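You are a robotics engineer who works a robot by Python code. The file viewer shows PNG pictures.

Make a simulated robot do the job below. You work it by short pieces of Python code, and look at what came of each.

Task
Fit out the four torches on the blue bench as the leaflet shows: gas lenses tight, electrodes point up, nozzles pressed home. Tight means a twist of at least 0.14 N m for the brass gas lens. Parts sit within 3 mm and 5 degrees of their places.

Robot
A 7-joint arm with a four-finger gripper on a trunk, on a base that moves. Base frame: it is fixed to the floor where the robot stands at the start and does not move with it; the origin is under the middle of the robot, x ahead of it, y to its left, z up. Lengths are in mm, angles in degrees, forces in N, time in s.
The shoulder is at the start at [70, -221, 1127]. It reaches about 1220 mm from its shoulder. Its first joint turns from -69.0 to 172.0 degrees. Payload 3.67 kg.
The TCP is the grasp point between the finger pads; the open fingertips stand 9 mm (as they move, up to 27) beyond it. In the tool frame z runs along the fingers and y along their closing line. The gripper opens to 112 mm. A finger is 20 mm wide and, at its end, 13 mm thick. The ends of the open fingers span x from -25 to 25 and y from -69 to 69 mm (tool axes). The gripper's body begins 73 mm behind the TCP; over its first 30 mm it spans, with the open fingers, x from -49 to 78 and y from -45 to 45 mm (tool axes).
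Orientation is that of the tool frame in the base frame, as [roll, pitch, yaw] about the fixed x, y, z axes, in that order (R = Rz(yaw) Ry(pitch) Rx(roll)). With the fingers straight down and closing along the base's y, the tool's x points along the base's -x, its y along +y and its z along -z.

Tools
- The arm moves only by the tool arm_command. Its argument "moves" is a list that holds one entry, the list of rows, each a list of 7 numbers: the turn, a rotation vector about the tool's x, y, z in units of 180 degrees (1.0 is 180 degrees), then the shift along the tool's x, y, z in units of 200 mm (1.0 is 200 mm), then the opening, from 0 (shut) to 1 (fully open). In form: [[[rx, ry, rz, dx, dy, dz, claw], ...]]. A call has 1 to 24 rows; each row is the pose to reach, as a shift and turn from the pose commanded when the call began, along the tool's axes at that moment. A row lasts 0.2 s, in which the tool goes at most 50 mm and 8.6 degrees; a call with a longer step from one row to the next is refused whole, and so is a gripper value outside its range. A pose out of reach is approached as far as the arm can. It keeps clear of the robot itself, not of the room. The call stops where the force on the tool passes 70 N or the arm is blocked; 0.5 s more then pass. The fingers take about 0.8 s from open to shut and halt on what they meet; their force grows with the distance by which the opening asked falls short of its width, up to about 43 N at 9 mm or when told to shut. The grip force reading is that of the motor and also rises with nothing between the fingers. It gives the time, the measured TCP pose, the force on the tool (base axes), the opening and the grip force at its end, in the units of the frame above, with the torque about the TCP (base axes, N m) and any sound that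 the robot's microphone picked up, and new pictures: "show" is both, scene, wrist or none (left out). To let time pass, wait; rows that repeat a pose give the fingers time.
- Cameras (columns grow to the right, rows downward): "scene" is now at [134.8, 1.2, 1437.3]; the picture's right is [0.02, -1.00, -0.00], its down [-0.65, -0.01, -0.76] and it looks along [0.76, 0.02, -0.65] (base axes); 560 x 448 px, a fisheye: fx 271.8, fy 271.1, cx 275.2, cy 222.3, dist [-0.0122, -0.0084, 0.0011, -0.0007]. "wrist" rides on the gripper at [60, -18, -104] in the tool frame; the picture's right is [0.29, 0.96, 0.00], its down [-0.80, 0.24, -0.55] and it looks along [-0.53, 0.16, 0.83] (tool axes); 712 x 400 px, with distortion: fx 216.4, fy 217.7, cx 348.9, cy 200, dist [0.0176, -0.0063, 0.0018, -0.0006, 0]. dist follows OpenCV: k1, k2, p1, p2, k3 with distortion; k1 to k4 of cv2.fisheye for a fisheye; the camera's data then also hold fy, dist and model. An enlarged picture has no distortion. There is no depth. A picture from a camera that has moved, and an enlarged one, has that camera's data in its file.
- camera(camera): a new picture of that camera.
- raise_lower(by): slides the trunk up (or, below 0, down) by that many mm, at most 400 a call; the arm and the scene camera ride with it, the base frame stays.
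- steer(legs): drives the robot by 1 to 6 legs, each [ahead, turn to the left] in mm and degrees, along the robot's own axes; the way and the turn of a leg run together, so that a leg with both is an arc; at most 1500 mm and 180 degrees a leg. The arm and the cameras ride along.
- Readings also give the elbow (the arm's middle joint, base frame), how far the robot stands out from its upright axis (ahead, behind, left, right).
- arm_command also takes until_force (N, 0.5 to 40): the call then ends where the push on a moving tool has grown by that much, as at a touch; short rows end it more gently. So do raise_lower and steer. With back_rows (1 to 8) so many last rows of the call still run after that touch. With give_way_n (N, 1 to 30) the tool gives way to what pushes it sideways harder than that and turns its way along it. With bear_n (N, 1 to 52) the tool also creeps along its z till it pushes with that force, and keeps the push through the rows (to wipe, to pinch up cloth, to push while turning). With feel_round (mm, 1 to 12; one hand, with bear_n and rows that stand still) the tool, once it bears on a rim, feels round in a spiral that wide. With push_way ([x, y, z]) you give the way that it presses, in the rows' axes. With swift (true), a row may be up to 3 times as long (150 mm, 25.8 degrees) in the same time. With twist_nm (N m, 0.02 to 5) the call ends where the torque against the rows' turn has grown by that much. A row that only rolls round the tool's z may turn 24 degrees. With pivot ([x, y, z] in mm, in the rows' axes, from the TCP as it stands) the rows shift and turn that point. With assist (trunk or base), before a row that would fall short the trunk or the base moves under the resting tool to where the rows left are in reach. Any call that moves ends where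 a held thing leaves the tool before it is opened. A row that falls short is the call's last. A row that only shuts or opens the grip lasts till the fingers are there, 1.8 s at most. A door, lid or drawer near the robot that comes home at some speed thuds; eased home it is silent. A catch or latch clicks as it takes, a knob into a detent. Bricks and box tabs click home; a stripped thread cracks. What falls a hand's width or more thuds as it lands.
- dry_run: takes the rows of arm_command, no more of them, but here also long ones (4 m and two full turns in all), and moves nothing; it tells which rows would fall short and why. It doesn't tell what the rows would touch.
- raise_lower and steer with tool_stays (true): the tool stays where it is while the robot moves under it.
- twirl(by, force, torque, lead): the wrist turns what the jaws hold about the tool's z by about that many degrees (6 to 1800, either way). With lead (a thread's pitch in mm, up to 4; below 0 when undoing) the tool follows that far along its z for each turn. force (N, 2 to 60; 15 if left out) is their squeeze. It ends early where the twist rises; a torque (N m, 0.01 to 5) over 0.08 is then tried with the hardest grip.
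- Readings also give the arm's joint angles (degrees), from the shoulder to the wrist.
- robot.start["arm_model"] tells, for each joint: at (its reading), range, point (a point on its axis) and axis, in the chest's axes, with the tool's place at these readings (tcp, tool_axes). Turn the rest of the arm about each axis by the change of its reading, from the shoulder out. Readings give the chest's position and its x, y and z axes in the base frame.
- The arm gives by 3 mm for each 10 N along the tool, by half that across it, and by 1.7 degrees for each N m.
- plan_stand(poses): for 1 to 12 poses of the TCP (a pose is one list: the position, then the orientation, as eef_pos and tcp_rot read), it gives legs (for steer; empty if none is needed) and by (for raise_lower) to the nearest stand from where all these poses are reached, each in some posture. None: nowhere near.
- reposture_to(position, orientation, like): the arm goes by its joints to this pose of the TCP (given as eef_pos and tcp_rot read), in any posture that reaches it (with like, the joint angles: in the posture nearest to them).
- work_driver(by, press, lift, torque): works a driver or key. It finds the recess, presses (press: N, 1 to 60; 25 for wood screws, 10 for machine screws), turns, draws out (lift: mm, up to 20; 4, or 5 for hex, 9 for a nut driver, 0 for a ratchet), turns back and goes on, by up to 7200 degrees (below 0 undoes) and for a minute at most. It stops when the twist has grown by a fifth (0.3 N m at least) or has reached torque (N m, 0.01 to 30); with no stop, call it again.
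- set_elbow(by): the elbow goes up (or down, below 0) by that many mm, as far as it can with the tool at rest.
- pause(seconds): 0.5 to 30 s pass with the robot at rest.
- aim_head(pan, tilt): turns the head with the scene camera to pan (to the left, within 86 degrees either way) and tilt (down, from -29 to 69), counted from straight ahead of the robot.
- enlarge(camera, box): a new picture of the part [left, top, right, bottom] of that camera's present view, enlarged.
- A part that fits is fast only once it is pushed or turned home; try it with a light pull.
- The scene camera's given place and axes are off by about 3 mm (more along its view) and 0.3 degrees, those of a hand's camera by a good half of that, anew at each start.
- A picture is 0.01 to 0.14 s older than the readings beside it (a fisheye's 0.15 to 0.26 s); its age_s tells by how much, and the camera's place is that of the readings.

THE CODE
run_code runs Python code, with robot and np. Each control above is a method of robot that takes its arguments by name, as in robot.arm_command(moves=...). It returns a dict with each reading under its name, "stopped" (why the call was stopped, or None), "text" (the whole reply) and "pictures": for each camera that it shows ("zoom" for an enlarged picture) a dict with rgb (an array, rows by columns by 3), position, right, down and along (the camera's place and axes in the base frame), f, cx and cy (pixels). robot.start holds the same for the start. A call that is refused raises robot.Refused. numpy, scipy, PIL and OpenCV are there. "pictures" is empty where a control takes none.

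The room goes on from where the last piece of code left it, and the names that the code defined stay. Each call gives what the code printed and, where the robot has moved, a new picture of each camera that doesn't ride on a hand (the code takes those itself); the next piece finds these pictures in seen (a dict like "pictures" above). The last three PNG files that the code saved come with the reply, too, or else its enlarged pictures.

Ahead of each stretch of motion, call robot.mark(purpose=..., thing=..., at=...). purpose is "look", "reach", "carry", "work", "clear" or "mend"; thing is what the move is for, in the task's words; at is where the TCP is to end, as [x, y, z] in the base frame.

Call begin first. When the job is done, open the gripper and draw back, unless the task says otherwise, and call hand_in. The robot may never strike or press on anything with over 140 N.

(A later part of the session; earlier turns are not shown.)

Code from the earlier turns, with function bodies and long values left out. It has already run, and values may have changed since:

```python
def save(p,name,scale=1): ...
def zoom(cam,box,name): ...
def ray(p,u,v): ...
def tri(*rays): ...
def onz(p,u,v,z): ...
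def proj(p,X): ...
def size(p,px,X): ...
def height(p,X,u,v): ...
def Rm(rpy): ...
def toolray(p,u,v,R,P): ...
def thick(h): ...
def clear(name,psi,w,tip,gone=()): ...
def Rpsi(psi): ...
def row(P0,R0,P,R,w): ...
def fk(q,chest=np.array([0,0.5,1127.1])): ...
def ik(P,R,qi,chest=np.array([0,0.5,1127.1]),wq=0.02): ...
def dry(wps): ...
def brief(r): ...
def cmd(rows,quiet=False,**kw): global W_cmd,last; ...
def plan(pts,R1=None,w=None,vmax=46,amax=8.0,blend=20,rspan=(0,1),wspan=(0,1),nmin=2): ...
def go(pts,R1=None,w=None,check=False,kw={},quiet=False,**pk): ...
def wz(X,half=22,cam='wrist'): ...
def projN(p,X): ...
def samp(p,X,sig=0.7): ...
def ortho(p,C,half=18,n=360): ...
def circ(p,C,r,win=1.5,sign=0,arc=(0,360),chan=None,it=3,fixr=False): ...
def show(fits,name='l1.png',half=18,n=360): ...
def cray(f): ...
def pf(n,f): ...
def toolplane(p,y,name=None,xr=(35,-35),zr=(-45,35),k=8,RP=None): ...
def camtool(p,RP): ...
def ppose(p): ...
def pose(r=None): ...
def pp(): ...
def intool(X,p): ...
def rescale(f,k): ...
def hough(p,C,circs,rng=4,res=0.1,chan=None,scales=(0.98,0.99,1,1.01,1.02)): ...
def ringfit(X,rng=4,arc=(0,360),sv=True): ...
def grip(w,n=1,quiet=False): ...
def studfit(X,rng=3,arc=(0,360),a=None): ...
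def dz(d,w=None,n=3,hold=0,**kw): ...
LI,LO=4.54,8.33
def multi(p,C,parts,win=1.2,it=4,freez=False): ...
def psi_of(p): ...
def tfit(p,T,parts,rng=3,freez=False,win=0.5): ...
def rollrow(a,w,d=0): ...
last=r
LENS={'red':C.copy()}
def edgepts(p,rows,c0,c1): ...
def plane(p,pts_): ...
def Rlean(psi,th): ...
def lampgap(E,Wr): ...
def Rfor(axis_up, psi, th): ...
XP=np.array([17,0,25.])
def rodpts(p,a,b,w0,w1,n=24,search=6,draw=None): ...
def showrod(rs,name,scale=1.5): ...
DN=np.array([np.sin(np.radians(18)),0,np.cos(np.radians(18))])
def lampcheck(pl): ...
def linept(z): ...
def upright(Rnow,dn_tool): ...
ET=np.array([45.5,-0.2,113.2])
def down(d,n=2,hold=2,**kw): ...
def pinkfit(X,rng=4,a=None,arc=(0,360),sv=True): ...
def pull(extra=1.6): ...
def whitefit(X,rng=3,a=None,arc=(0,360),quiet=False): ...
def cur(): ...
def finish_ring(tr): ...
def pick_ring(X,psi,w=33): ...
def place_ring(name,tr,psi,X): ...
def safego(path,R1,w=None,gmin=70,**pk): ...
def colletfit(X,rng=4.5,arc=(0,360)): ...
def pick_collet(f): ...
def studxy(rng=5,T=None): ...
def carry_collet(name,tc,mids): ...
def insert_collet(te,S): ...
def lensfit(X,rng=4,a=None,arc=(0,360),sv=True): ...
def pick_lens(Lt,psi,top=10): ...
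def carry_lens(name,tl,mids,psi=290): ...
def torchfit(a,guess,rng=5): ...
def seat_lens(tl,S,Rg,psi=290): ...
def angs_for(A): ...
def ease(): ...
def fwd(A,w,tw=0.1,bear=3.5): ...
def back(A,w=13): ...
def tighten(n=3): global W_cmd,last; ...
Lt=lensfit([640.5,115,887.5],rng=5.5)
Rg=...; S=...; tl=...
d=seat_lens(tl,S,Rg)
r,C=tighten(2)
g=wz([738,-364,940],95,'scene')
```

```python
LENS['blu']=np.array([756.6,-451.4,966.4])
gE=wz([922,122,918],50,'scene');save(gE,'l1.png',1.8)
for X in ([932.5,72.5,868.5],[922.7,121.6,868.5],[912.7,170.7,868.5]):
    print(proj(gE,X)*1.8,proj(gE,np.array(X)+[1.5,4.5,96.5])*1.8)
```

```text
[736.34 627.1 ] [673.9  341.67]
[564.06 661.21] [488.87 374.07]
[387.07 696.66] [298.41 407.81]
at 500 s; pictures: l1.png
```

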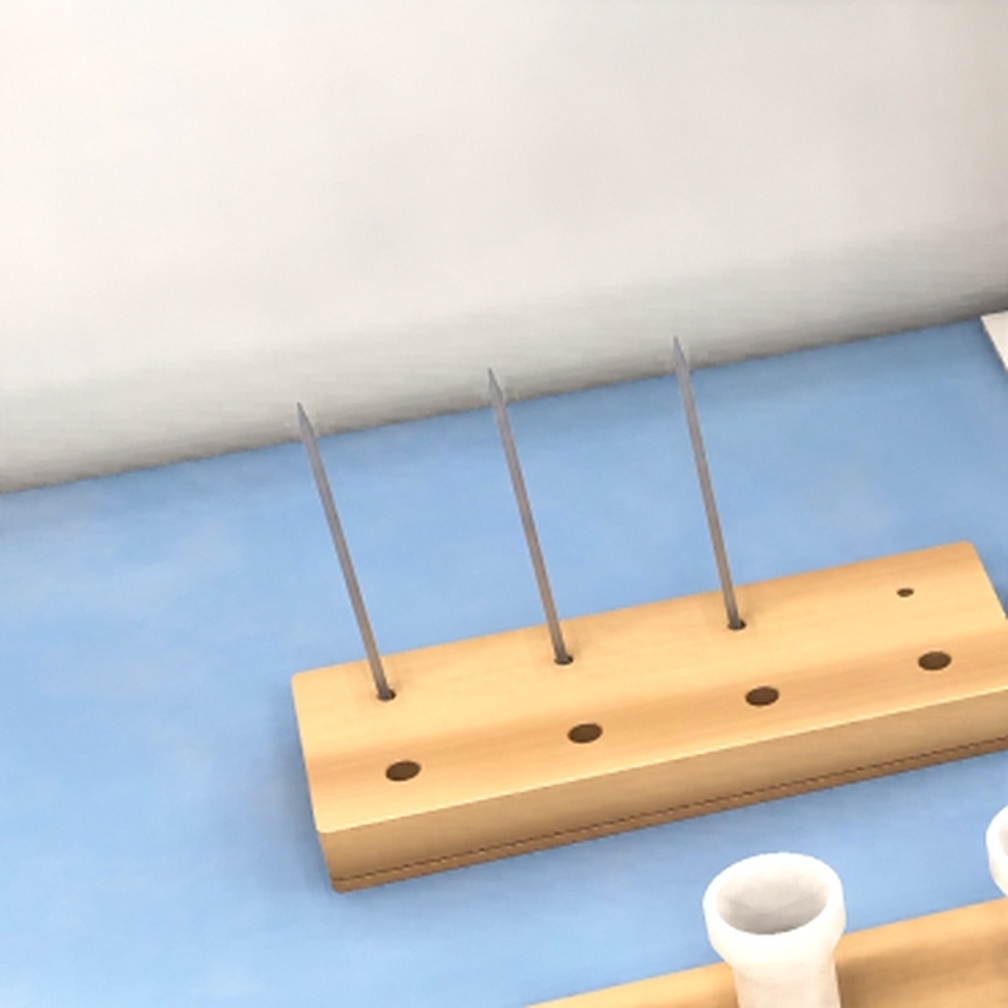

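```python
EH={3:np.array([932.3,66.3,874.7]),2:np.array([922.2,115.5,874.7]),1:np.array([912.1,164.8,874.7])}
ESC={3:((737,624),(676,336)),2:((564,659),(490,368)),1:((386,694),(299,402))}
AX0=np.array([1.6,4.1,100.]);AX0/=np.linalg.norm(AX0)
def hover_el(k,path):
    Re=Rfor(AX0,120,18);tip=EH[k]+[2,4.4,96.6]
    safego(path+[tip+AX0*14-Re@XP],Re,17,blend=26,rspan=(0.1,0.7),wspan=(0.15,0.7),gmin=80)
    return measure_el(k,tip)
def measure_el(k,tip0):
    a=wz(tip0-[0,0,40],42)
    C,sc=hough(a,EH[k],[(2.76,1)],6,res=0.07,scales=(1,));h=circ(a,C,2.76,0.4,1);pf('hole',h)
    A=h['C']+[0.4,0.7,0];B=h['C']+[2,4.4,96.6]
    pa=proj(a,A+(B-A)*0.08);pb_=proj(a,A+(B-A)*0.88);wd=lambda X:1.6*a['f']/((X-a['position'])@a['along'])
    rw=rodpts(a,pa,pb_,wd(A),wd(A+(B-A)*.88),search=7);showrod([rw],'l2.png')
    hs,ts=[np.array(x)/1.8 for x in ESC[k]]
    rs=rodpts(gE,hs+(ts-hs)*0.05,hs+(ts-hs)*0.85,2.8,3,search=2.5)
    off=h['C']-onz(gE,*hs,868.5)
    ax=np.cross(rw['n'],rs['n']);ax/=np.linalg.norm(ax)*np.sign(ax[2])
    tip=np.linalg.solve(np.array([rw['n'],rs['n'],[0,0,1]]),[rw['n']@a['position'],rs['n']@(gE['position']+off),h['C'][2]+96.5])
    print('axis',ax*100,'tip',tip,'tip-hole',tip-h['C'],'px',proj(a,tip)*1.5,'scores',rw['score'],rs['score'])
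    return tip,ax
robot.mark(purpose='reach',thing='electrode for the yellow torch',at=[940,64,978])
P,R=pose()
tip,ax=hover_el(3,[P+[0,0,50],[775,-230,1035],[815,30,1025]])
```

```text
lamp gap 125
stop None | pos [937.2, 66.5, 1015.2] rot [-177.8, 19.4, 120.4] F [0.7, -0.6, 0.4] T [0.03, -0.02, 0.02] w 17.3 gf 0.1 t 504.9
   > joints allow a turn about the tool's z of: [60.0, -280.0]
   > stops so far: 1
camTCP [ 939.68   67.08 1014.16] [-177.89   19.54  120.54]
hole C [933.83  67.9  874.7 ] r 2.74 res 0.03
axis [ 1.33  3.89 99.92] tip [935.55  72.47 971.2 ] tip-hole [ 1.72  4.57 96.5 ] px [522.63 466.73] scores 0.6697283794530424 0.7497941644595124
at 505 s; pictures: scene, l2.png
```

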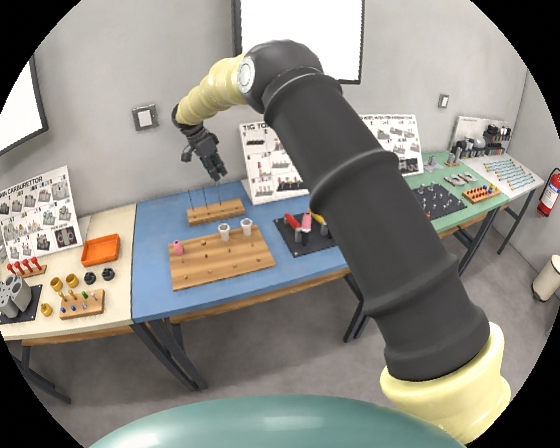

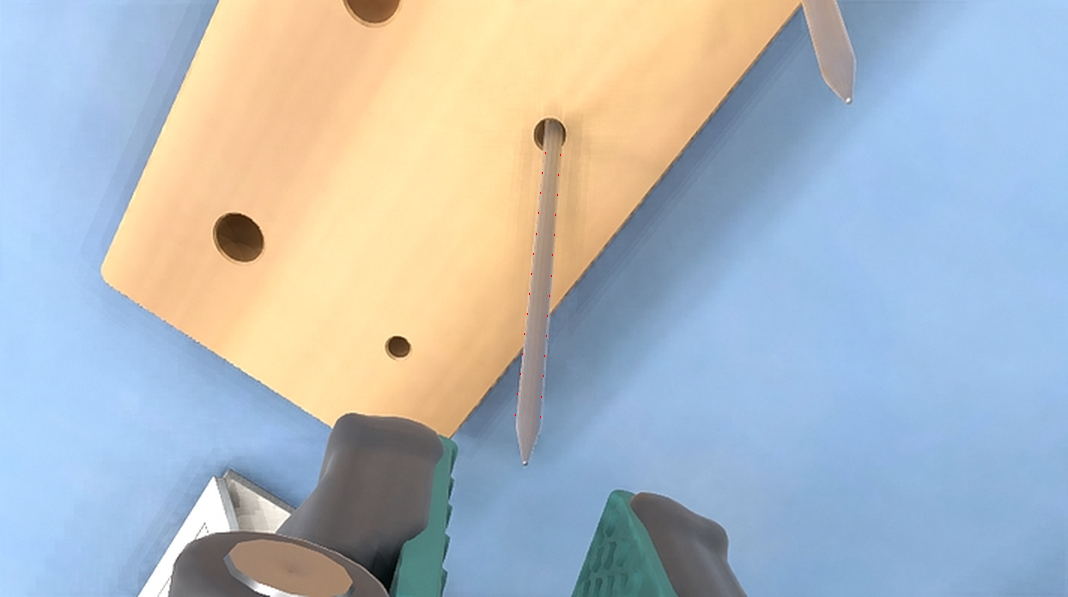

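```python
def pick_el(tip,ax):
    Re=Rfor(ax,120,18)
    go([tip+ax*5-Re@XP,tip-ax*21-Re@XP],Re,12,vmax=14,amax=3,rspan=(0,0.5),blend=4)
    P,R=pose();a=wz(P+R@(XP+DN*25),42)
    A=P+R@(XP+DN*68);B=P+R@(XP-DN*8);wd=lambda X:1.6*a['f']/((X-a['position'])@a['along'])
    rw=rodpts(a,proj(a,A),proj(a,B),wd(A),wd(B),search=9);showrod([rw],'l2.png')
    e=[float((X-a['position'])@rw['n']) for X in (A,B)];print('rod off plane',e,rw['score'],'tip px',proj(a,P+R@(XP-DN*21))*1.5)
    if max(map(abs,e))>2: return False
    grip(0);return 2<last['width']<5
def carry_el(name,ax,mids):
    P,R=pose();R1=Rlean(120,18)
    safego([P+ax*38]+mids+[LENS[name]+[0,0,14]-R1@(XP+DN*93)],R1,blend=16,rspan=(0.15,0.9),vmax=40,gmin=80)
def measure_held(name):
    P,R=pose();a=wz(P+R@(XP+DN*55),52);b=wz(P+R@(XP+DN*100),18);Ls=LENS[name]+[3.3,3,-6]
    g=wz(Ls+[0,0,48],70,'scene');gl=wz(Ls,20,'scene')
    Lw=lensfit([*(P+R@ET)[:2],966.4],rng=6,a=b,sv=True)
    C_,sc=hough(gl,Ls,[(LI,0),(LO,0)],5,res=0.08,scales=(1,));sl=circ(gl,C_,LO,0.5,0,fixr=True);si=circ(gl,C_,LI,0.5,0,fixr=True)
    off=Lw-(sl['C']+si['C'])/2;print('off',off,sl['res'],si['res']);show([[sl,si]],half=12,name='l1.png')
    A=P+R@(XP+DN*86);B=P+R@(XP+DN*16);wd=lambda p,X:1.6*p['f']/((X-p['position'])@p['along'])
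    rw=rodpts(a,proj(a,A),proj(a,B),wd(a,A),wd(a,B),search=7)
    A=P+R@(XP+DN*80)-off;B=P+R@(XP+DN*28)-off
    rs=rodpts(g,proj(g,A),proj(g,B),wd(g,A)*1.1,wd(g,B)*1.1,search=7)
    showrod([rw],'l2.png');showrod([rs],'l3.png')
    lp=lambda z:np.linalg.solve(np.array([rw['n'],rs['n'],[0,0,1]]),[rw['n']@a['position'],rs['n']@(g['position']+off),z])
    X1=R.T@(lp((P+R@XP)[2])-P);X2=R.T@(lp((P+R@ET)[2])-P);print('scores',rw['score'],rs['score'],'at fingers',X1,'end',X2,'cond',np.linalg.norm(np.cross(rw['n'],rs['n'])))
    print('pred end px',proj(a,P+R@X2)*1.5)
    return Lw,X1,X2
if pick_el(tip,ax):
    robot.mark(purpose='carry',thing='electrode into the yellow torch',at=[724,-283,1002])
    carry_el('yel',ax,[[850,40,1030],[790,-80,1100],[770,-205,1108]])
    Lw,X1,X2=measure_held('yel')
```

```text
stop None | pos [938.0, 64.5, 979.6] rot [-178.1, 19.2, 120.9] F [-0.4, -0.1, 0.7] T [0.03, 0.02, 0.03] w 12.1 gf 0.4 t 506.6
   > joints allow a turn about the tool's z of: [60.0, -280.0]
   > stops so far: 1
rod off plane [-0.6991502151961981, -0.3173175215617179] 0.6652881944087197 tip px [513.18 524.51]
stop None | pos [938.2, 64.2, 979.3] rot [-178.1, 19.1, 121.0] F [-1.2, -0.5, 0.1] T [-0.04, -0.02, 0.04] w 3.2 gf 38.7 t 507.1
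   > mean force: [-0.52, -0.18, -0.47]
   > joints allow a turn about the tool's z of: [60.0, -280.0]
   > stops so far: 1
lamp gap 111
stop None | pos [721.1, -280.9, 1102.9] rot [-179.9, 18.4, 120.1] F [0.5, 0.3, 0.2] T [-0.01, 0.02, -0.01] w 3.2 gf 38.9 t 510.4
   > joints allow a turn about the tool's z of: [110.0, -280.0]
   > stops so far: 1
camTCP [ 722.09 -281.2  1103.1 ] [-179.92   18.48  120.  ]
lens top [ 719.56 -273.83  966.34] in tool [ 50.61   1.66 127.27] r 4.54 8.33 res 0.01 0.02
off [-3.74 -1.93  5.94] 0.10018657656556174 0.08278920026001632
scores 0.7107911467525057 0.7604009810175397 at fingers [19.68 -0.9  24.11] end [ 48.03  -1.12 112.36] cond 0.3840179918954566
pred end px [541.76 188.  ]
at 510 s; pictures: scene, l1.png, l2.png, l3.png
```

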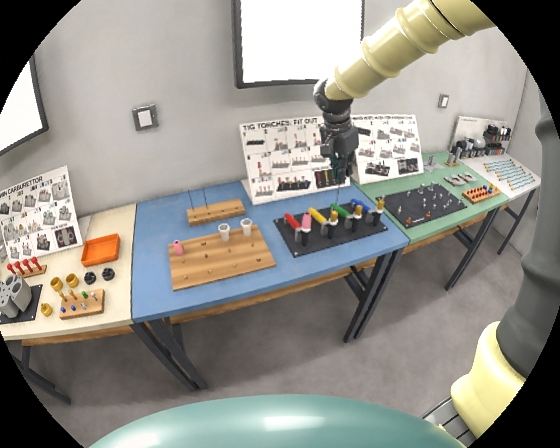

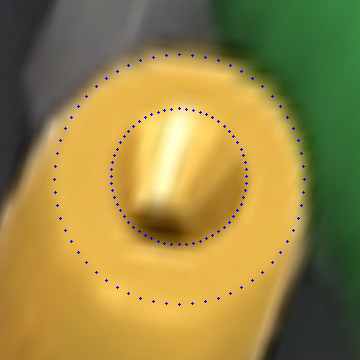

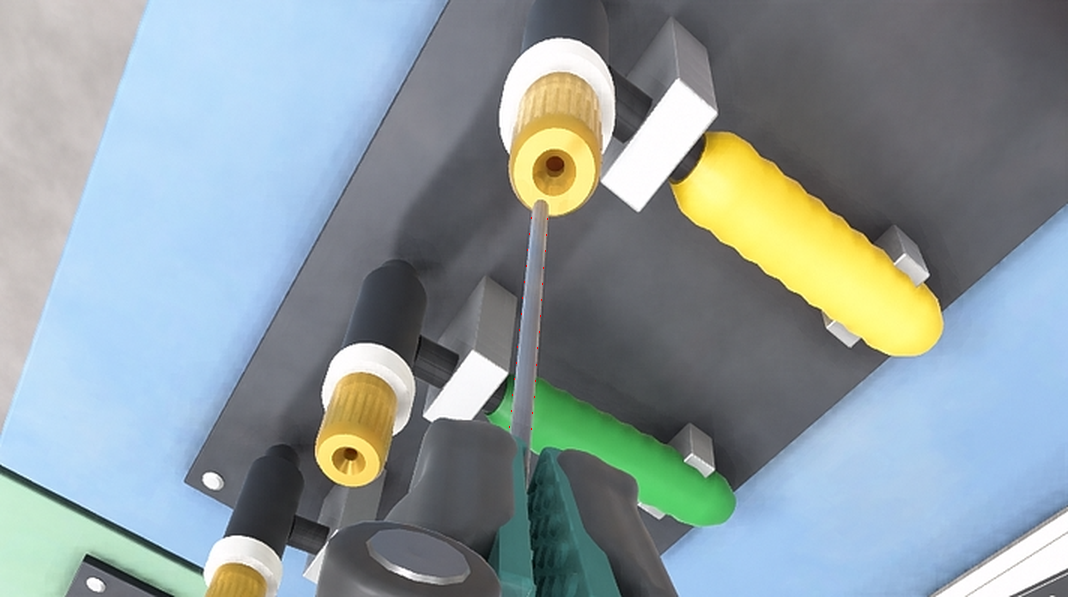

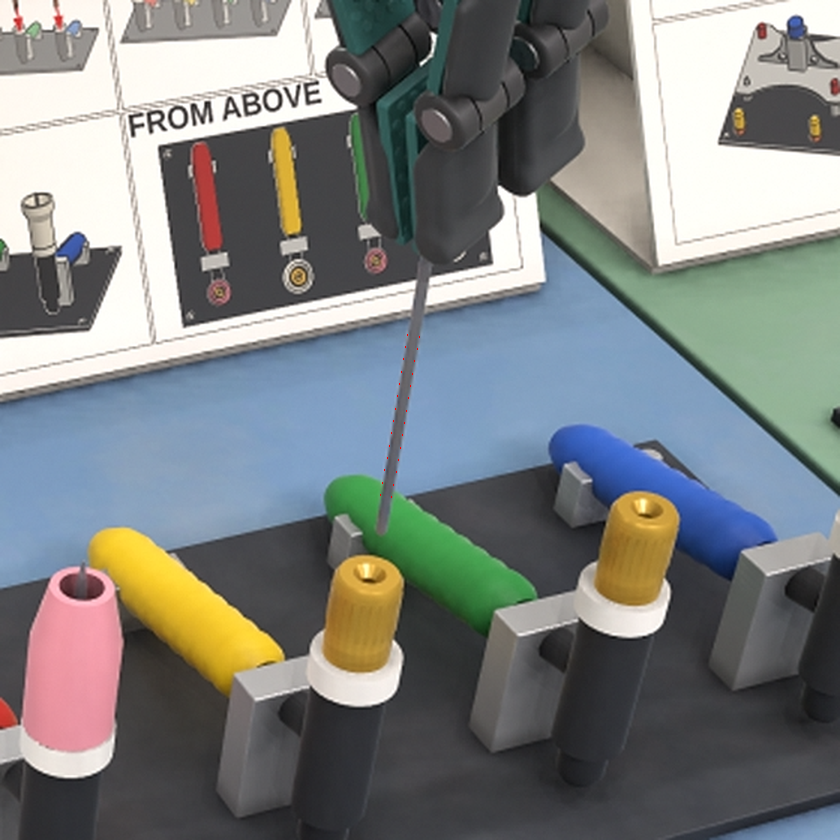

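```python
def padline(rw,a,y=-0.22):
    P,R=ppose(a);n=R.T@rw['n'];c=n@(R.T@(a['position']-P))
    return [np.array([(c-n[1]*y-n[2]*z)/n[0],y,z]) for z in (25,113)]
def wrod(a):
    P,R=ppose(a);A=P+R@(XP+DN*78);B=P+R@(XP+DN*16);wd=lambda p,X:1.6*p['f']/((X-p['position'])@p['along'])
    return rodpts(a,proj(a,A),proj(a,B),wd(a,A),wd(a,B),search=7)
def mouth_check(name,Et):
    P,R=pose();a=wz(P+R@(XP+DN*55),52);b=wz(P+R@Et,14);Lw=lensfit(P+R@Et-[0,0,2],rng=3,a=b,sv=True)
    rw=wrod(a);Ls=LENS[name]+[3.3,3,-6];g=wz(Ls+[0,0,14],24,'scene')
    C_,sc=hough(g,Ls,[(LI,0),(LO,0)],5,res=0.08,scales=(1,));sl=circ(g,C_,LO,0.5,0,fixr=True);si=circ(g,C_,LI,0.5,0,fixr=True);Lc=(sl['C']+si['C'])/2
    A=Lc+[0,0,13];B=Lc+[0,0,42];wd=1.7*g['f']/((A-g['position'])@g['along'])
    rs=rodpts(g,proj(g,A),proj(g,B),wd,wd,search=9);showrod([rs],'l3.png')
    dw=(Lw-a['position'])@rw['n'];ds=(Lc-g['position'])@rs['n'];prior=(Lw-(P+R@Et))[:2]
    Am=np.array([rw['n'][:2]/0.1,rs['n'][:2]/0.25,[1/0.6,0],[0,1/0.6]]);bm=np.r_[dw/0.1,ds/0.25,prior/0.6]
    d=np.linalg.lstsq(Am,bm,rcond=None)[0];print('prior',prior,'planes',np.linalg.solve(Am[:2],bm[:2]),'use',d,rs['score'])
    return Lw,d
P,R=pose();a=wz(P+R@(XP+DN*55),52);rw=wrod(a);print(padline(rw,a))
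Et=np.array([45.4,-0.2,112.9]);dn=Et-np.array([17,-0.24,25]);dn/=np.linalg.norm(dn)
R1=upright(R,dn)
r=go([Lw+[0,0,2]-R1@Et],R1,vmax=8);pp()
Lw,d=mouth_check('yel',Et)
```

```text
[array([17.12, -0.22, 25.  ]), array([ 44.5 ,  -0.22, 113.  ])]
stop None | pos [724.0, -281.4, 1089.5] rot [-180.0, 18.0, 119.9] F [0.8, -0.1, 0.3] T [-0.01, 0.0, 0.0] w 3.2 gf 39.3 t 511.5
   > joints allow a turn about the tool's z of: [120.0, -280.0]
   > stops so far: 1
camTCP [ 724.16 -280.97 1091.4 ] [179.95  18.21 120.06]
lens top [ 718.96 -273.59  968.1 ] in tool [ 47.06  -0.9  114.32] r 4.53 8.34 res 0.01 0.02
prior [-1.17  0.63] planes [-1.37  1.32] use [-1.12  1.07] 0.7303946106058173
at 512 s; pictures: scene, l1.png, l2.png, l3.png
```

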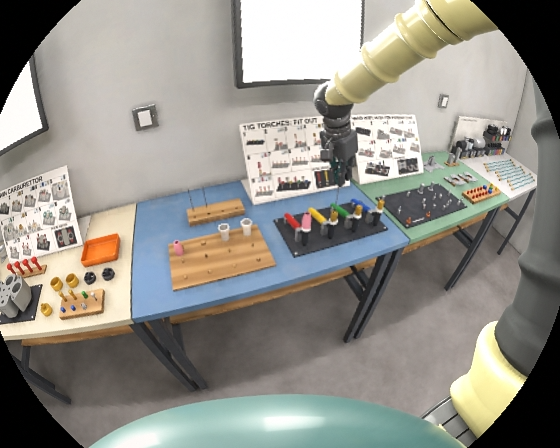

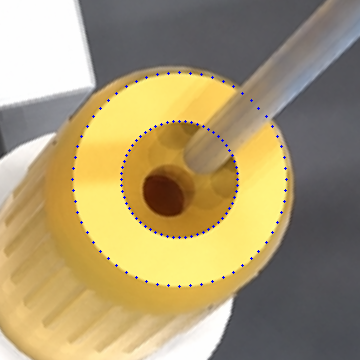

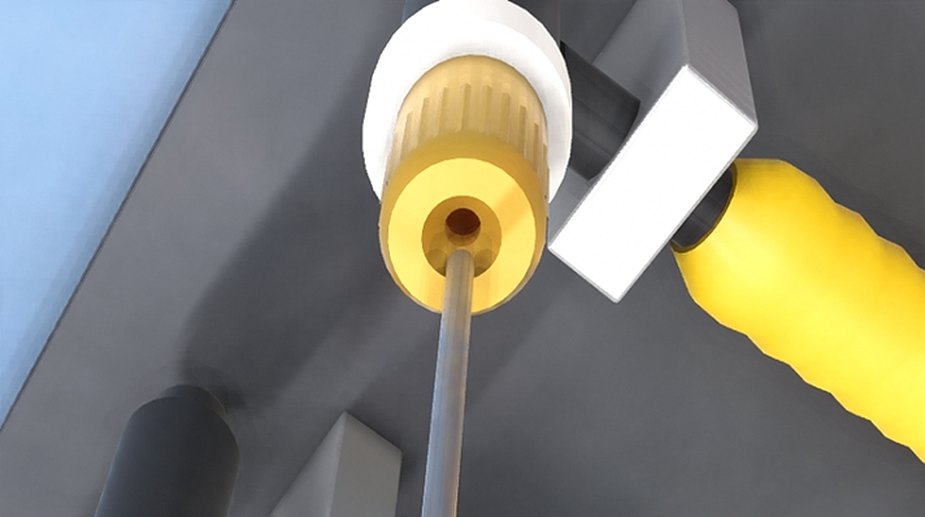

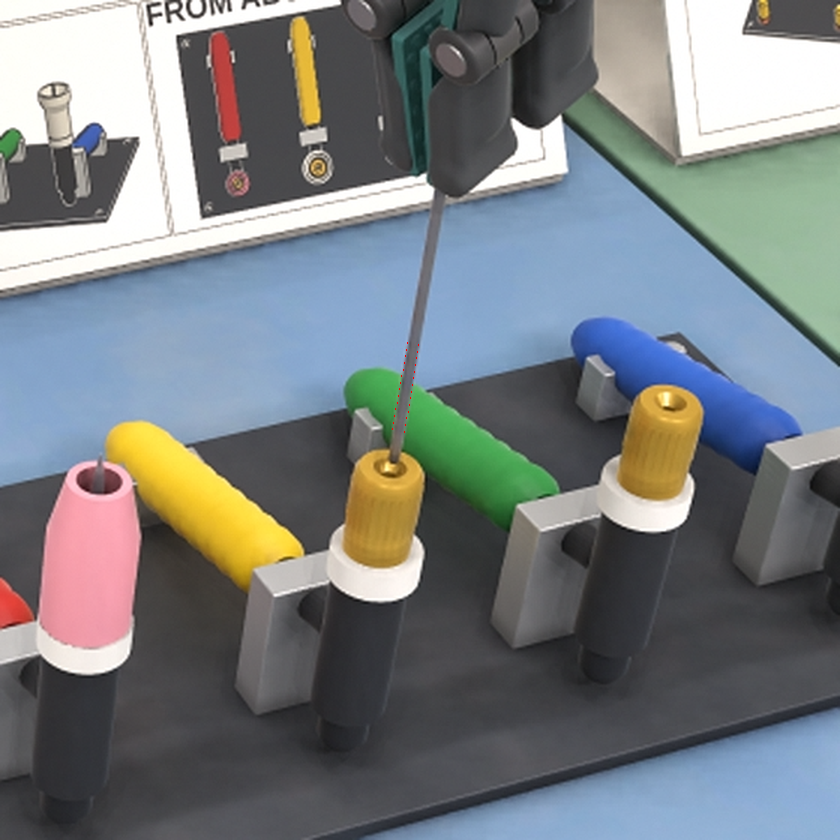

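```python
def feed(name,Lw,d,Et):
    P,R=pose();E=P+R@Et;T=np.array([E[0]+d[0],E[1]+d[1],Lw[2]]);R1=upright(R,dn)
    r=go([T-R1@Et,T-[0,0,88]-R1@Et],R1,vmax=5,blend=0.8,kw=dict(until_force=5))
    P,R=pose();dep=966.4-(P+R@Et)[2];print('depth',dep,'by reading',966.6-(np.array(r['eef_pos'])+R@Et)[2])
    save(wz(LENS[name],22),'l2.png',1.3);save(wz(LENS[name]+[3,3,10],35,'scene'),'l3.png',1.2)
    return dep
dep=feed('yel',Lw,d,Et)
```

```text
stop stopped in row 17: the force on the tool changed by as much as was asked; the commanded pose now lies on the row's line, as far along as the tool got | pos [722.8, -281.1, 1019.5] rot [179.8, 17.8, 119.9] F [-0.6, -0.7, 0.4] T [-0.07, 0.06, 0.01] w 3.2 gf 39.0 t 515.5
   > joints allow a turn about the tool's z of: [110.0, -280.0]
   > stops so far: 1
   > stopped in row 17: the force on the tool changed by as much as was asked; the commanded pose now lies on the row's line, as far along as the tool got
depth 67.89471101011554 by reading 68.4829336378707
at 515 s; pictures: scene, l2.png, l3.png
```

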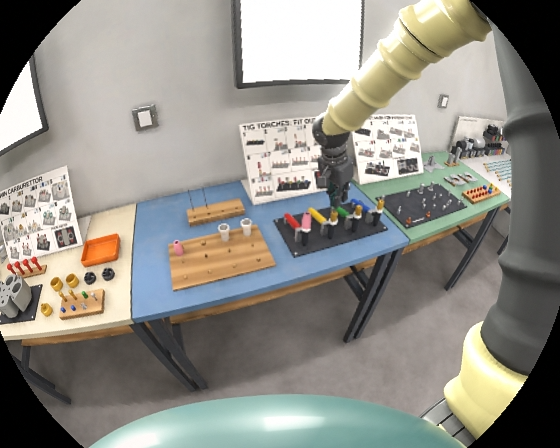

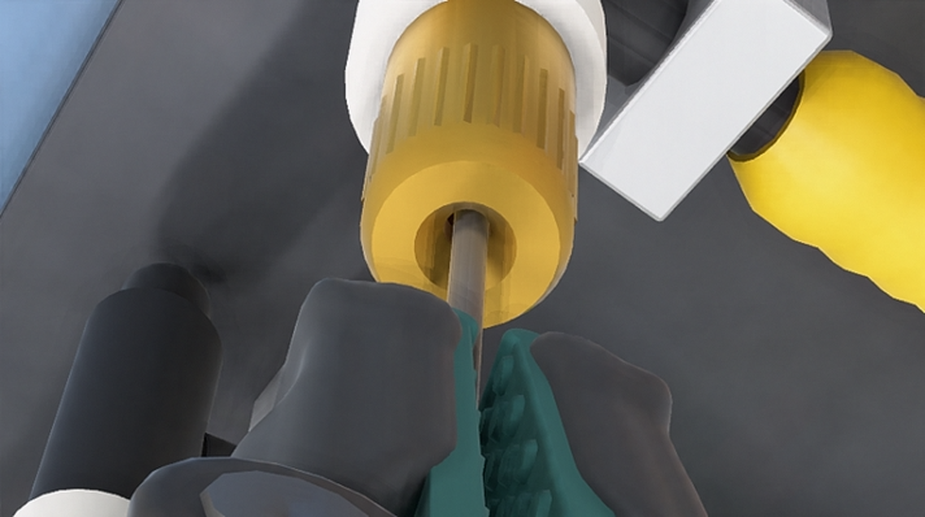

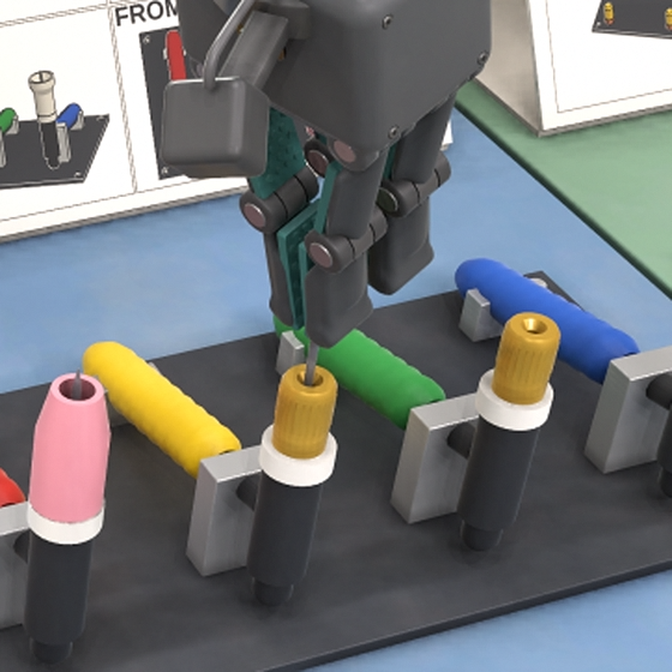

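```python
def creep(n,Et):
    r=cmd([[0,0,0,0,0,0,0]]*n,bear_n=6,give_way_n=1.5,push_way=[float(x) for x in dn])
    P,R=pose();dep=966.4-(P+R@Et)[2];print('depth',dep,'by reading',966.6-(np.array(r['eef_pos'])+R@Et)[2]);return dep
dep=creep(12,Et)
save(wz(LENS['yel'],22),'l2.png',1.3);save(wz(LENS['yel']+[3,3,10],35,'scene'),'l3.png',1.2)
```

```text
stop None | pos [723.9, -280.1, 1003.8] rot [-179.7, 17.5, 120.0] F [-0.5, -0.5, 1.1] T [-0.06, 0.09, 0.01] w 3.2 gf 39.1 t 518.2
   > mean force: [0.77, -1.39, 0.55]
   > joints allow a turn about the tool's z of: [110.0, -290.0]
   > stops so far: 1
depth 82.66488587752076 by reading 84.14383946670989
at 518 s; pictures: scene, l2.png, l3.png
```

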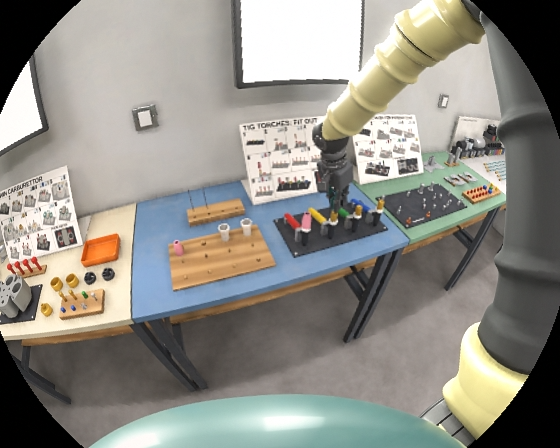

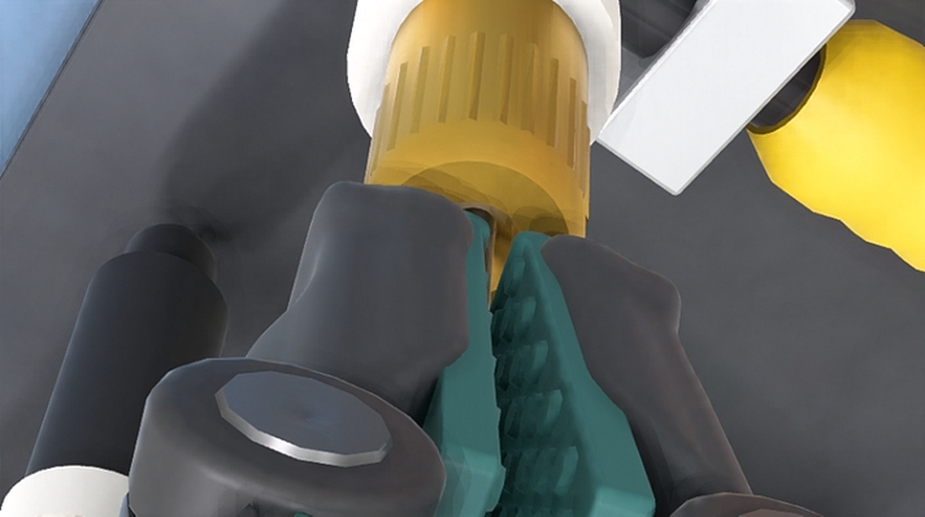

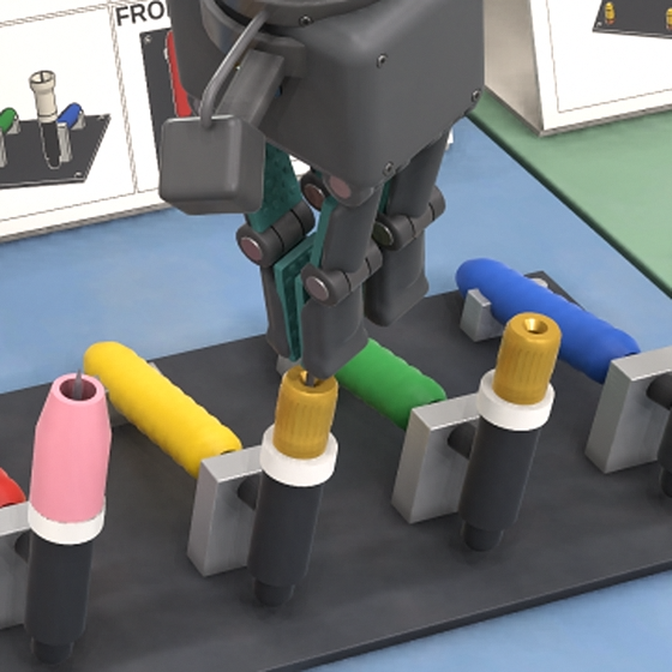

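```python
robot.mark(purpose='work',thing='electrode in the yellow torch',at=[724,-280,1002])
dep=creep(6,Et)
save(wz(LENS['yel'],22),'l2.png',1.3)
```

```text
stop None | pos [722.6, -279.9, 1003.2] rot [179.7, 17.5, 119.9] F [0.1, -1.1, 6.2] T [0.01, 0.03, 0.01] w 3.2 gf 39.1 t 519.5
   > mean force: [0.24, -1.22, 4.91]
   > joints allow a turn about the tool's z of: [110.0, -290.0]
   > stops so far: 1
depth 83.63074532698909 by reading 84.73490215328854
at 520 s; pictures: scene, l2.png
```

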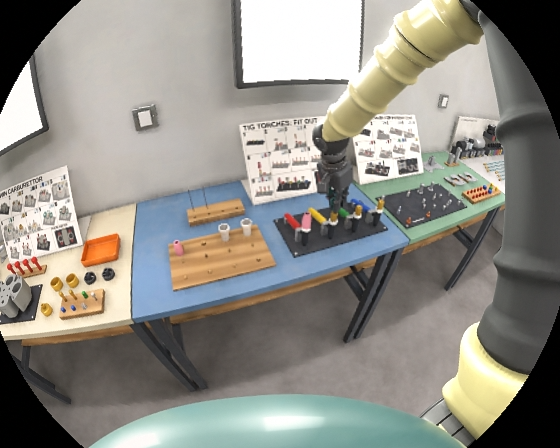

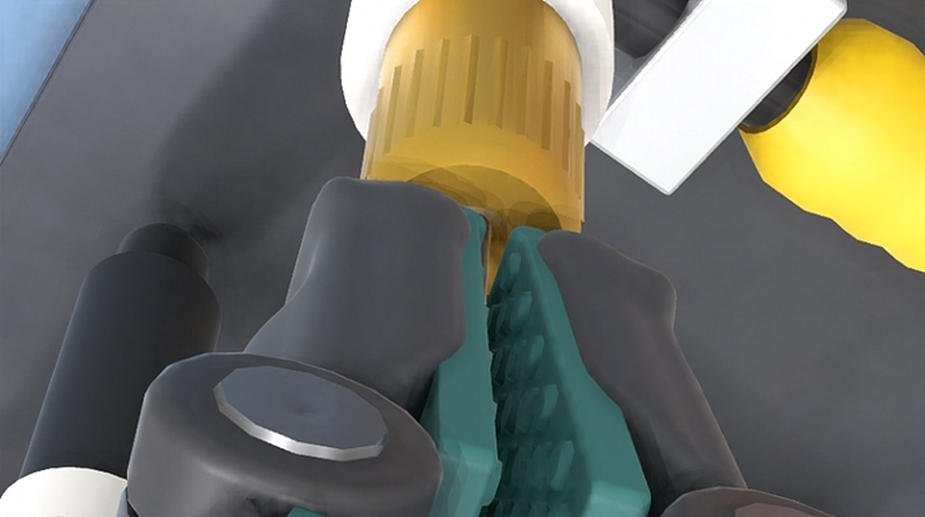

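```python
robot.mark(purpose='clear',thing='electrode in the yellow torch',at=[723,-280,1045])
grip(14,quiet=True)
robot.mark(purpose='reach',thing='electrode for the green torch',at=[929,113,978])
P,R=pose()
tip,ax=hover_el(2,[P+[0,0,48],[765,-190,1048],[810,70,1025]])
g=wz(LENS['yel']+[3,3,5],45,'scene');save(g,'l3.png',1.2)
```

```text
lamp gap 137
stop None | pos [928.1, 115.3, 1011.5] rot [-177.5, 19.6, 120.6] F [-0.1, 0.5, 0.3] T [-0.01, 0.02, 0.02] w 17.1 gf 0.0 t 523.8
   > joints allow a turn about the tool's z of: [50.0, -280.0]
   > stops so far: 1
camTCP [ 931.38  115.45 1011.22] [-177.56   19.63  120.64]
hole C [923.88 115.69 874.7 ] r 2.73 res 0.03
axis [ 1.66  3.77 99.92] tip [925.94 120.1  971.2 ] tip-hole [ 2.06  4.41 96.5 ] px [513.36 477.05] scores 0.6779891763601196 0.7447853697738324
at 524 s; pictures: scene, l2.png, l3.png
```

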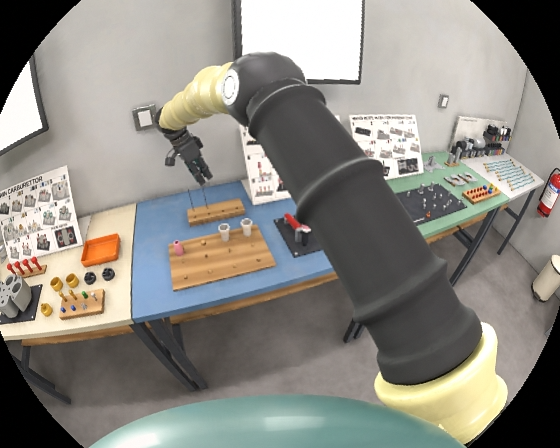

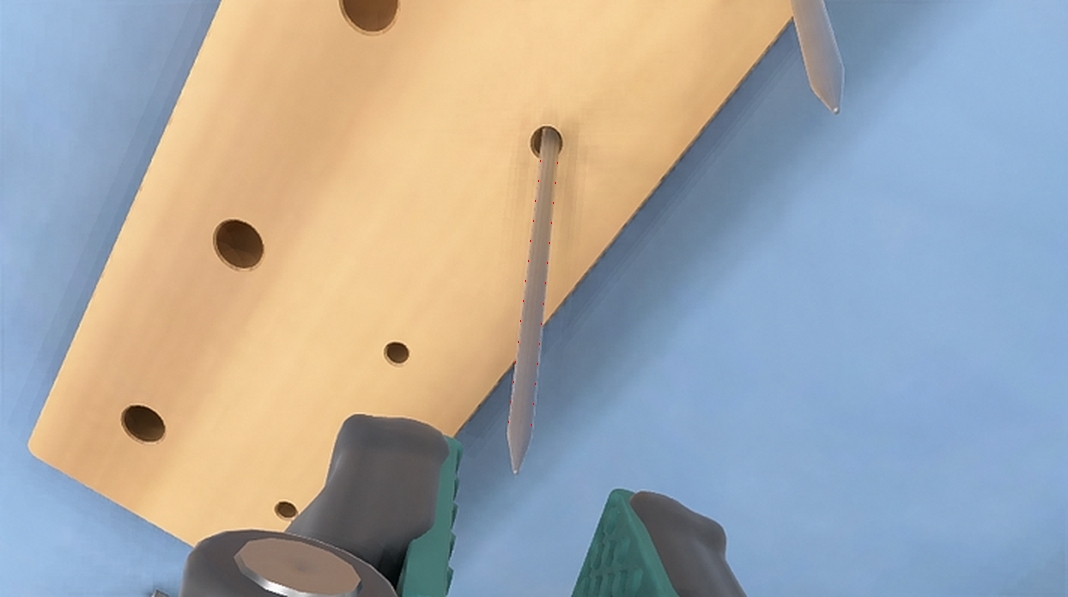

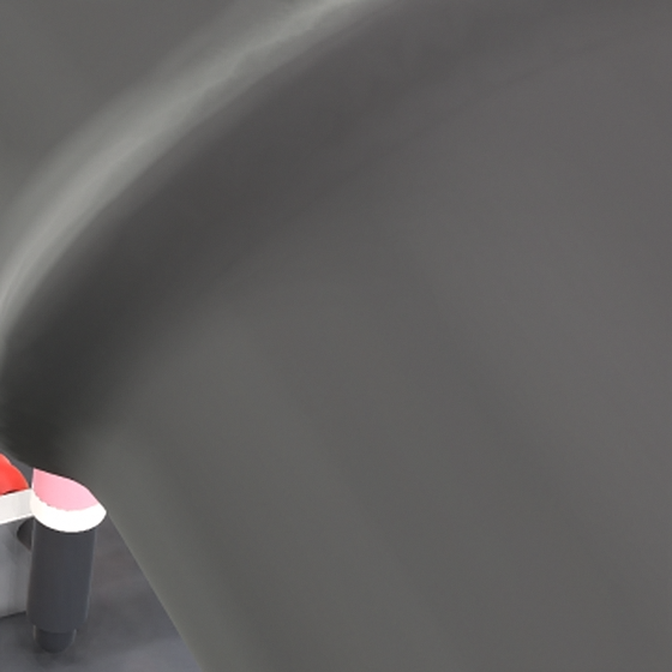

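```python
if pick_el(tip,ax):
    robot.mark(purpose='carry',thing='electrode into the green torch',at=[742,-370,1002])
    carry_el('grn',ax,[[845,90,1030],[788,-70,1100],[785,-290,1108]])
    Lw,X1,X2=measure_held('grn')
    P,R=pose();a=wz(P+R@(XP+DN*55),52);rw=wrod(a);PL=padline(rw,a);print(PL)
```

```text
stop None | pos [929.9, 114.1, 980.0] rot [-178.3, 19.1, 120.4] F [-0.5, 0.5, 0.3] T [0.0, 0.01, -0.01] w 12.4 gf 0.3 t 525.1
   > joints allow a turn about the tool's z of: [70.0, -280.0]
   > stops so far: 1
rod off plane [-1.4600285338732713, -0.7063131032210981] 0.6828251700930027 tip px [513.23 524.47]
stop None | pos [928.7, 113.1, 980.0] rot [-178.3, 19.1, 120.4] F [0.5, 0.3, 0.2] T [0.0, -0.03, 0.01] w 3.3 gf 39.7 t 525.6
   > mean force: [-0.31, 0.41, 0.01]
   > joints allow a turn about the tool's z of: [70.0, -280.0]
   > stops so far: 1
lamp gap 123
stop None | pos [743.3, -371.2, 1102.0] rot [-180.0, 18.1, 120.4] F [-0.4, 0.6, 0.2] T [0.05, 0.0, 0.05] w 3.3 gf 39.3 t 529.5
   > joints allow a turn about the tool's z of: [130.0, -270.0]
   > stops so far: 1
camTCP [ 742.33 -371.05 1102.14] [179.99  18.17 120.44]
lens top [ 736.55 -361.38  966.32] in tool [ 53.06  -0.11 125.53] r 4.54 8.33 res 0.01 0.02
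off [-5.55 -1.11  5.92] 0.05253083737864905 0.10893517172290858
scores 0.7307722066789681 0.722630096005854 at fingers [23.58 -1.86 22.84] end [ 52.53  -2.26 110.89] cond 0.2731893878742458
pred end px [544.31 160.9 ]
[array([17.19, -0.22, 25.  ]), array([ 44.72,  -0.22, 113.  ])]
at 529 s; pictures: scene, l1.png, l2.png, l3.png
```

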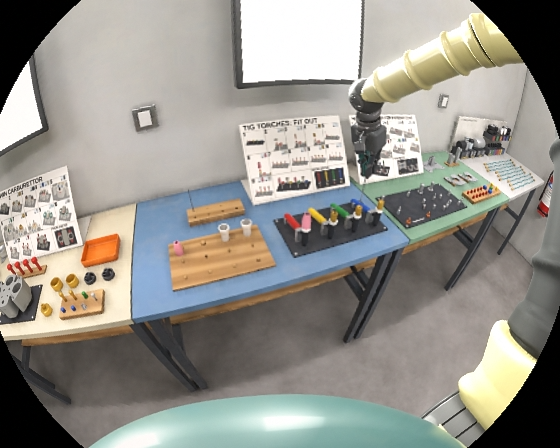

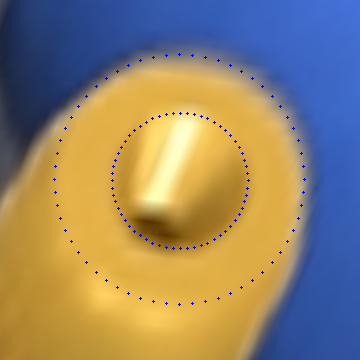

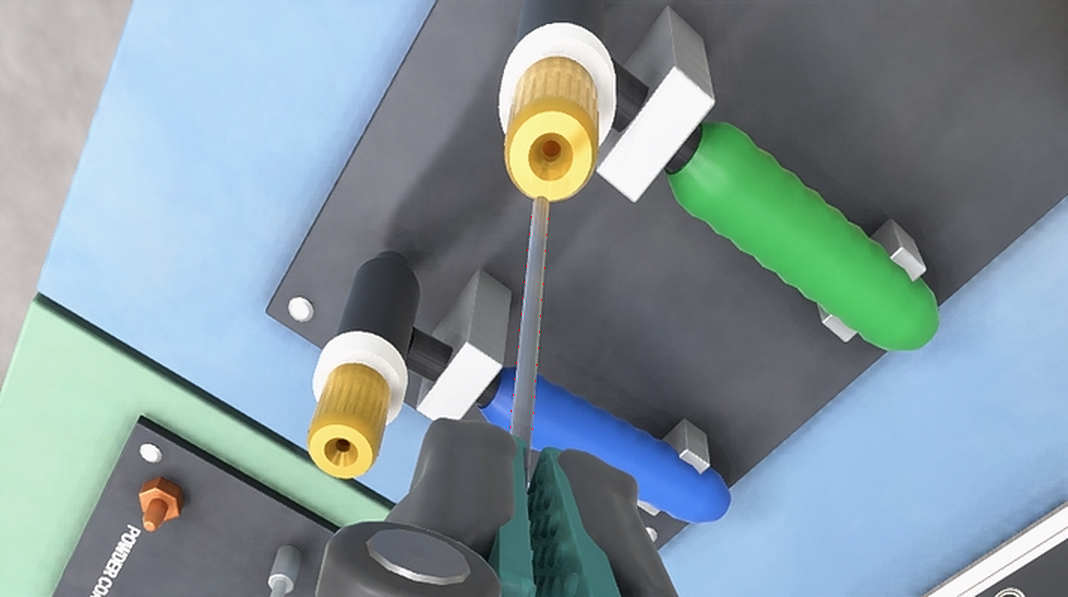

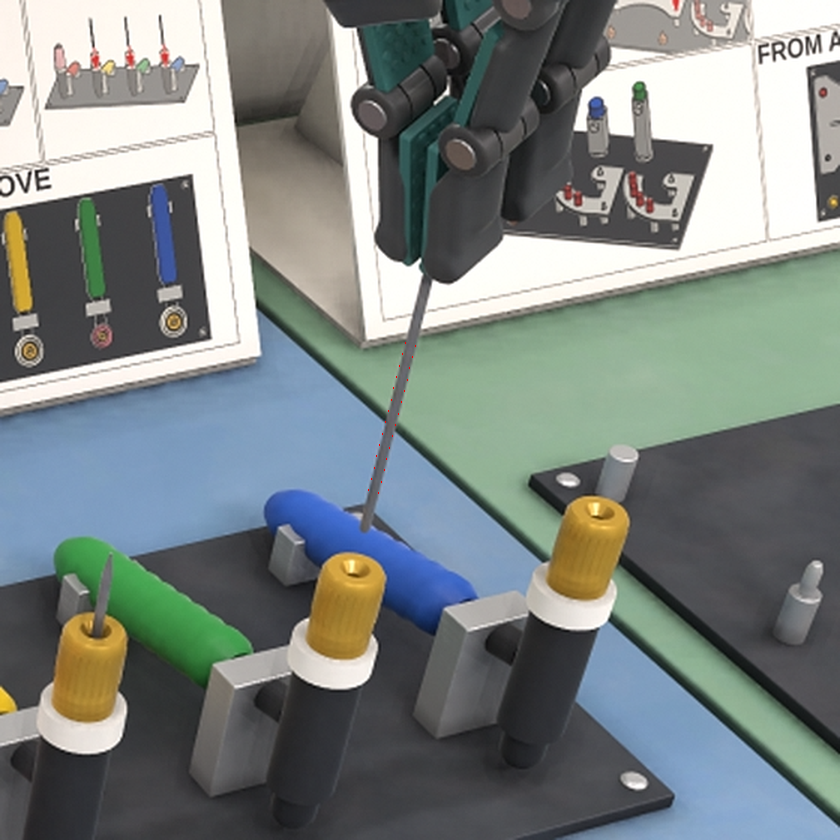

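```python
Et=np.array([45.3,-0.2,113.2]);dn=Et-np.array([17.1,-0.24,25]);dn/=np.linalg.norm(dn)
R1=upright(R,dn)
r=go([Lw+[0,0,2]-R1@Et],R1,vmax=8);pp()
Lw,d=mouth_check('grn',Et)
```

```text
stop None | pos [741.4, -368.4, 1090.1] rot [179.8, 17.7, 120.4] F [0.0, 1.0, 0.6] T [-0.01, 0.01, -0.02] w 3.3 gf 39.4 t 530.5
   > joints allow a turn about the tool's z of: [130.0, -270.0]
   > stops so far: 1
camTCP [ 744.88 -369.25 1091.3 ] [179.73  17.77 120.32]
lens top [ 739.15 -362.56  968.62] in tool [ 45.7   -2.1  114.17] r 4.54 8.33 res 0.01 0.02
prior [-1.68 -0.89] planes [-3.91  1.67] use [-2.12 -0.04] 0.6946498335180312
at 530 s; pictures: scene, l1.png, l2.png, l3.png
```

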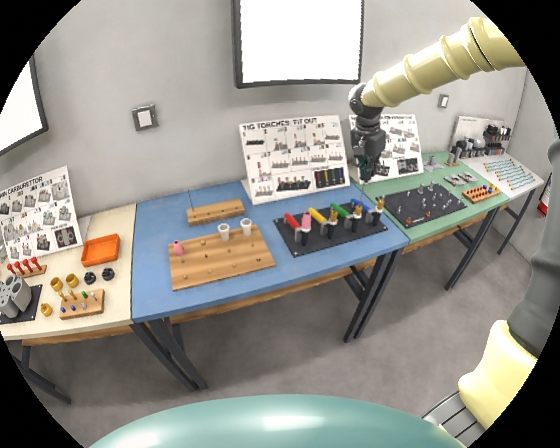

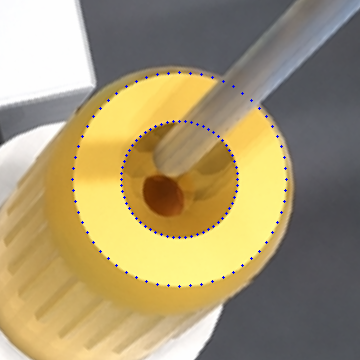

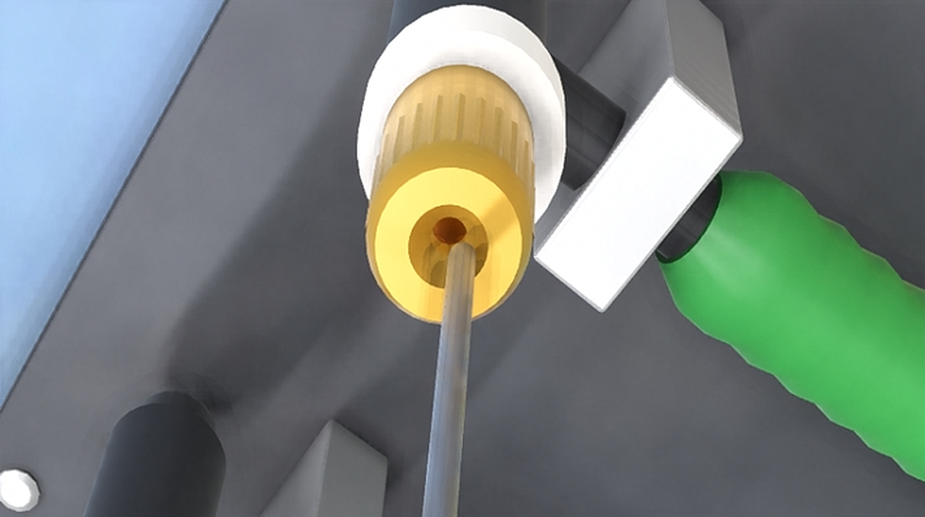

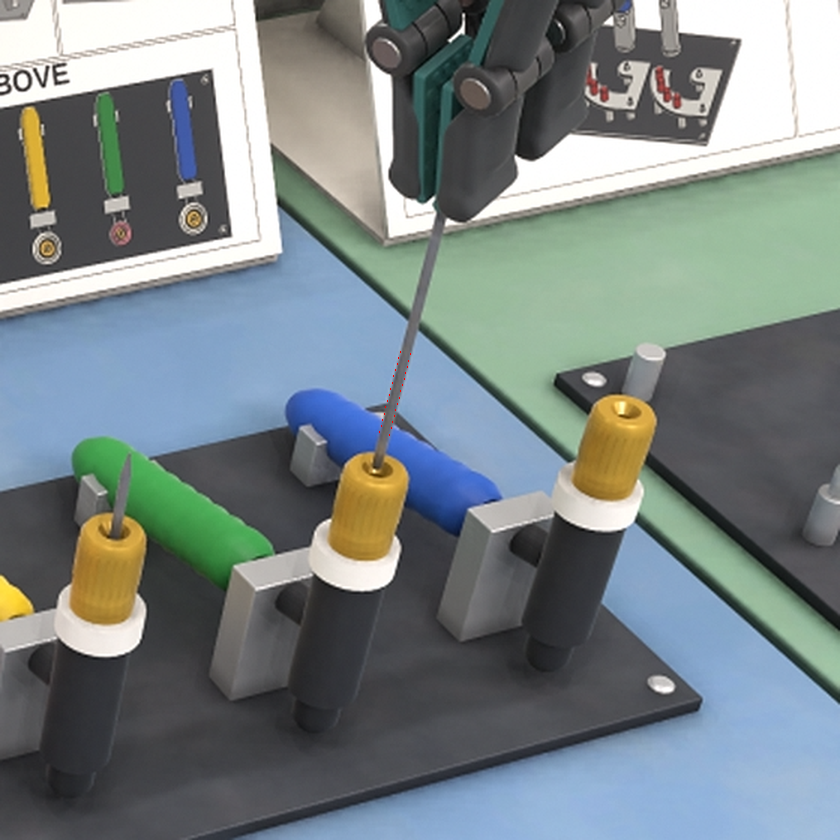

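```python
dep=feed('grn',Lw,np.array([-1.8,-0.7]),Et)
```

```text
stop stopped in row 20: the force on the tool changed by as much as was asked; the commanded pose now lies on the row's line, as far along as the tool got | pos [741.5, -370.6, 1001.9] rot [179.8, 17.4, 120.1] F [0.2, 1.4, 0.5] T [0.08, -0.04, 0.01] w 3.3 gf 39.0 t 535.2
   > joints allow a turn about the tool's z of: [130.0, -280.0]
   > stops so far: 1
   > stopped in row 20: the force on the tool changed by as much as was asked; the commanded pose now lies on the row's line, as far along as the tool got
depth 84.58588673851318 by reading 86.2805304177889
at 535 s; pictures: scene, l2.png, l3.png
```

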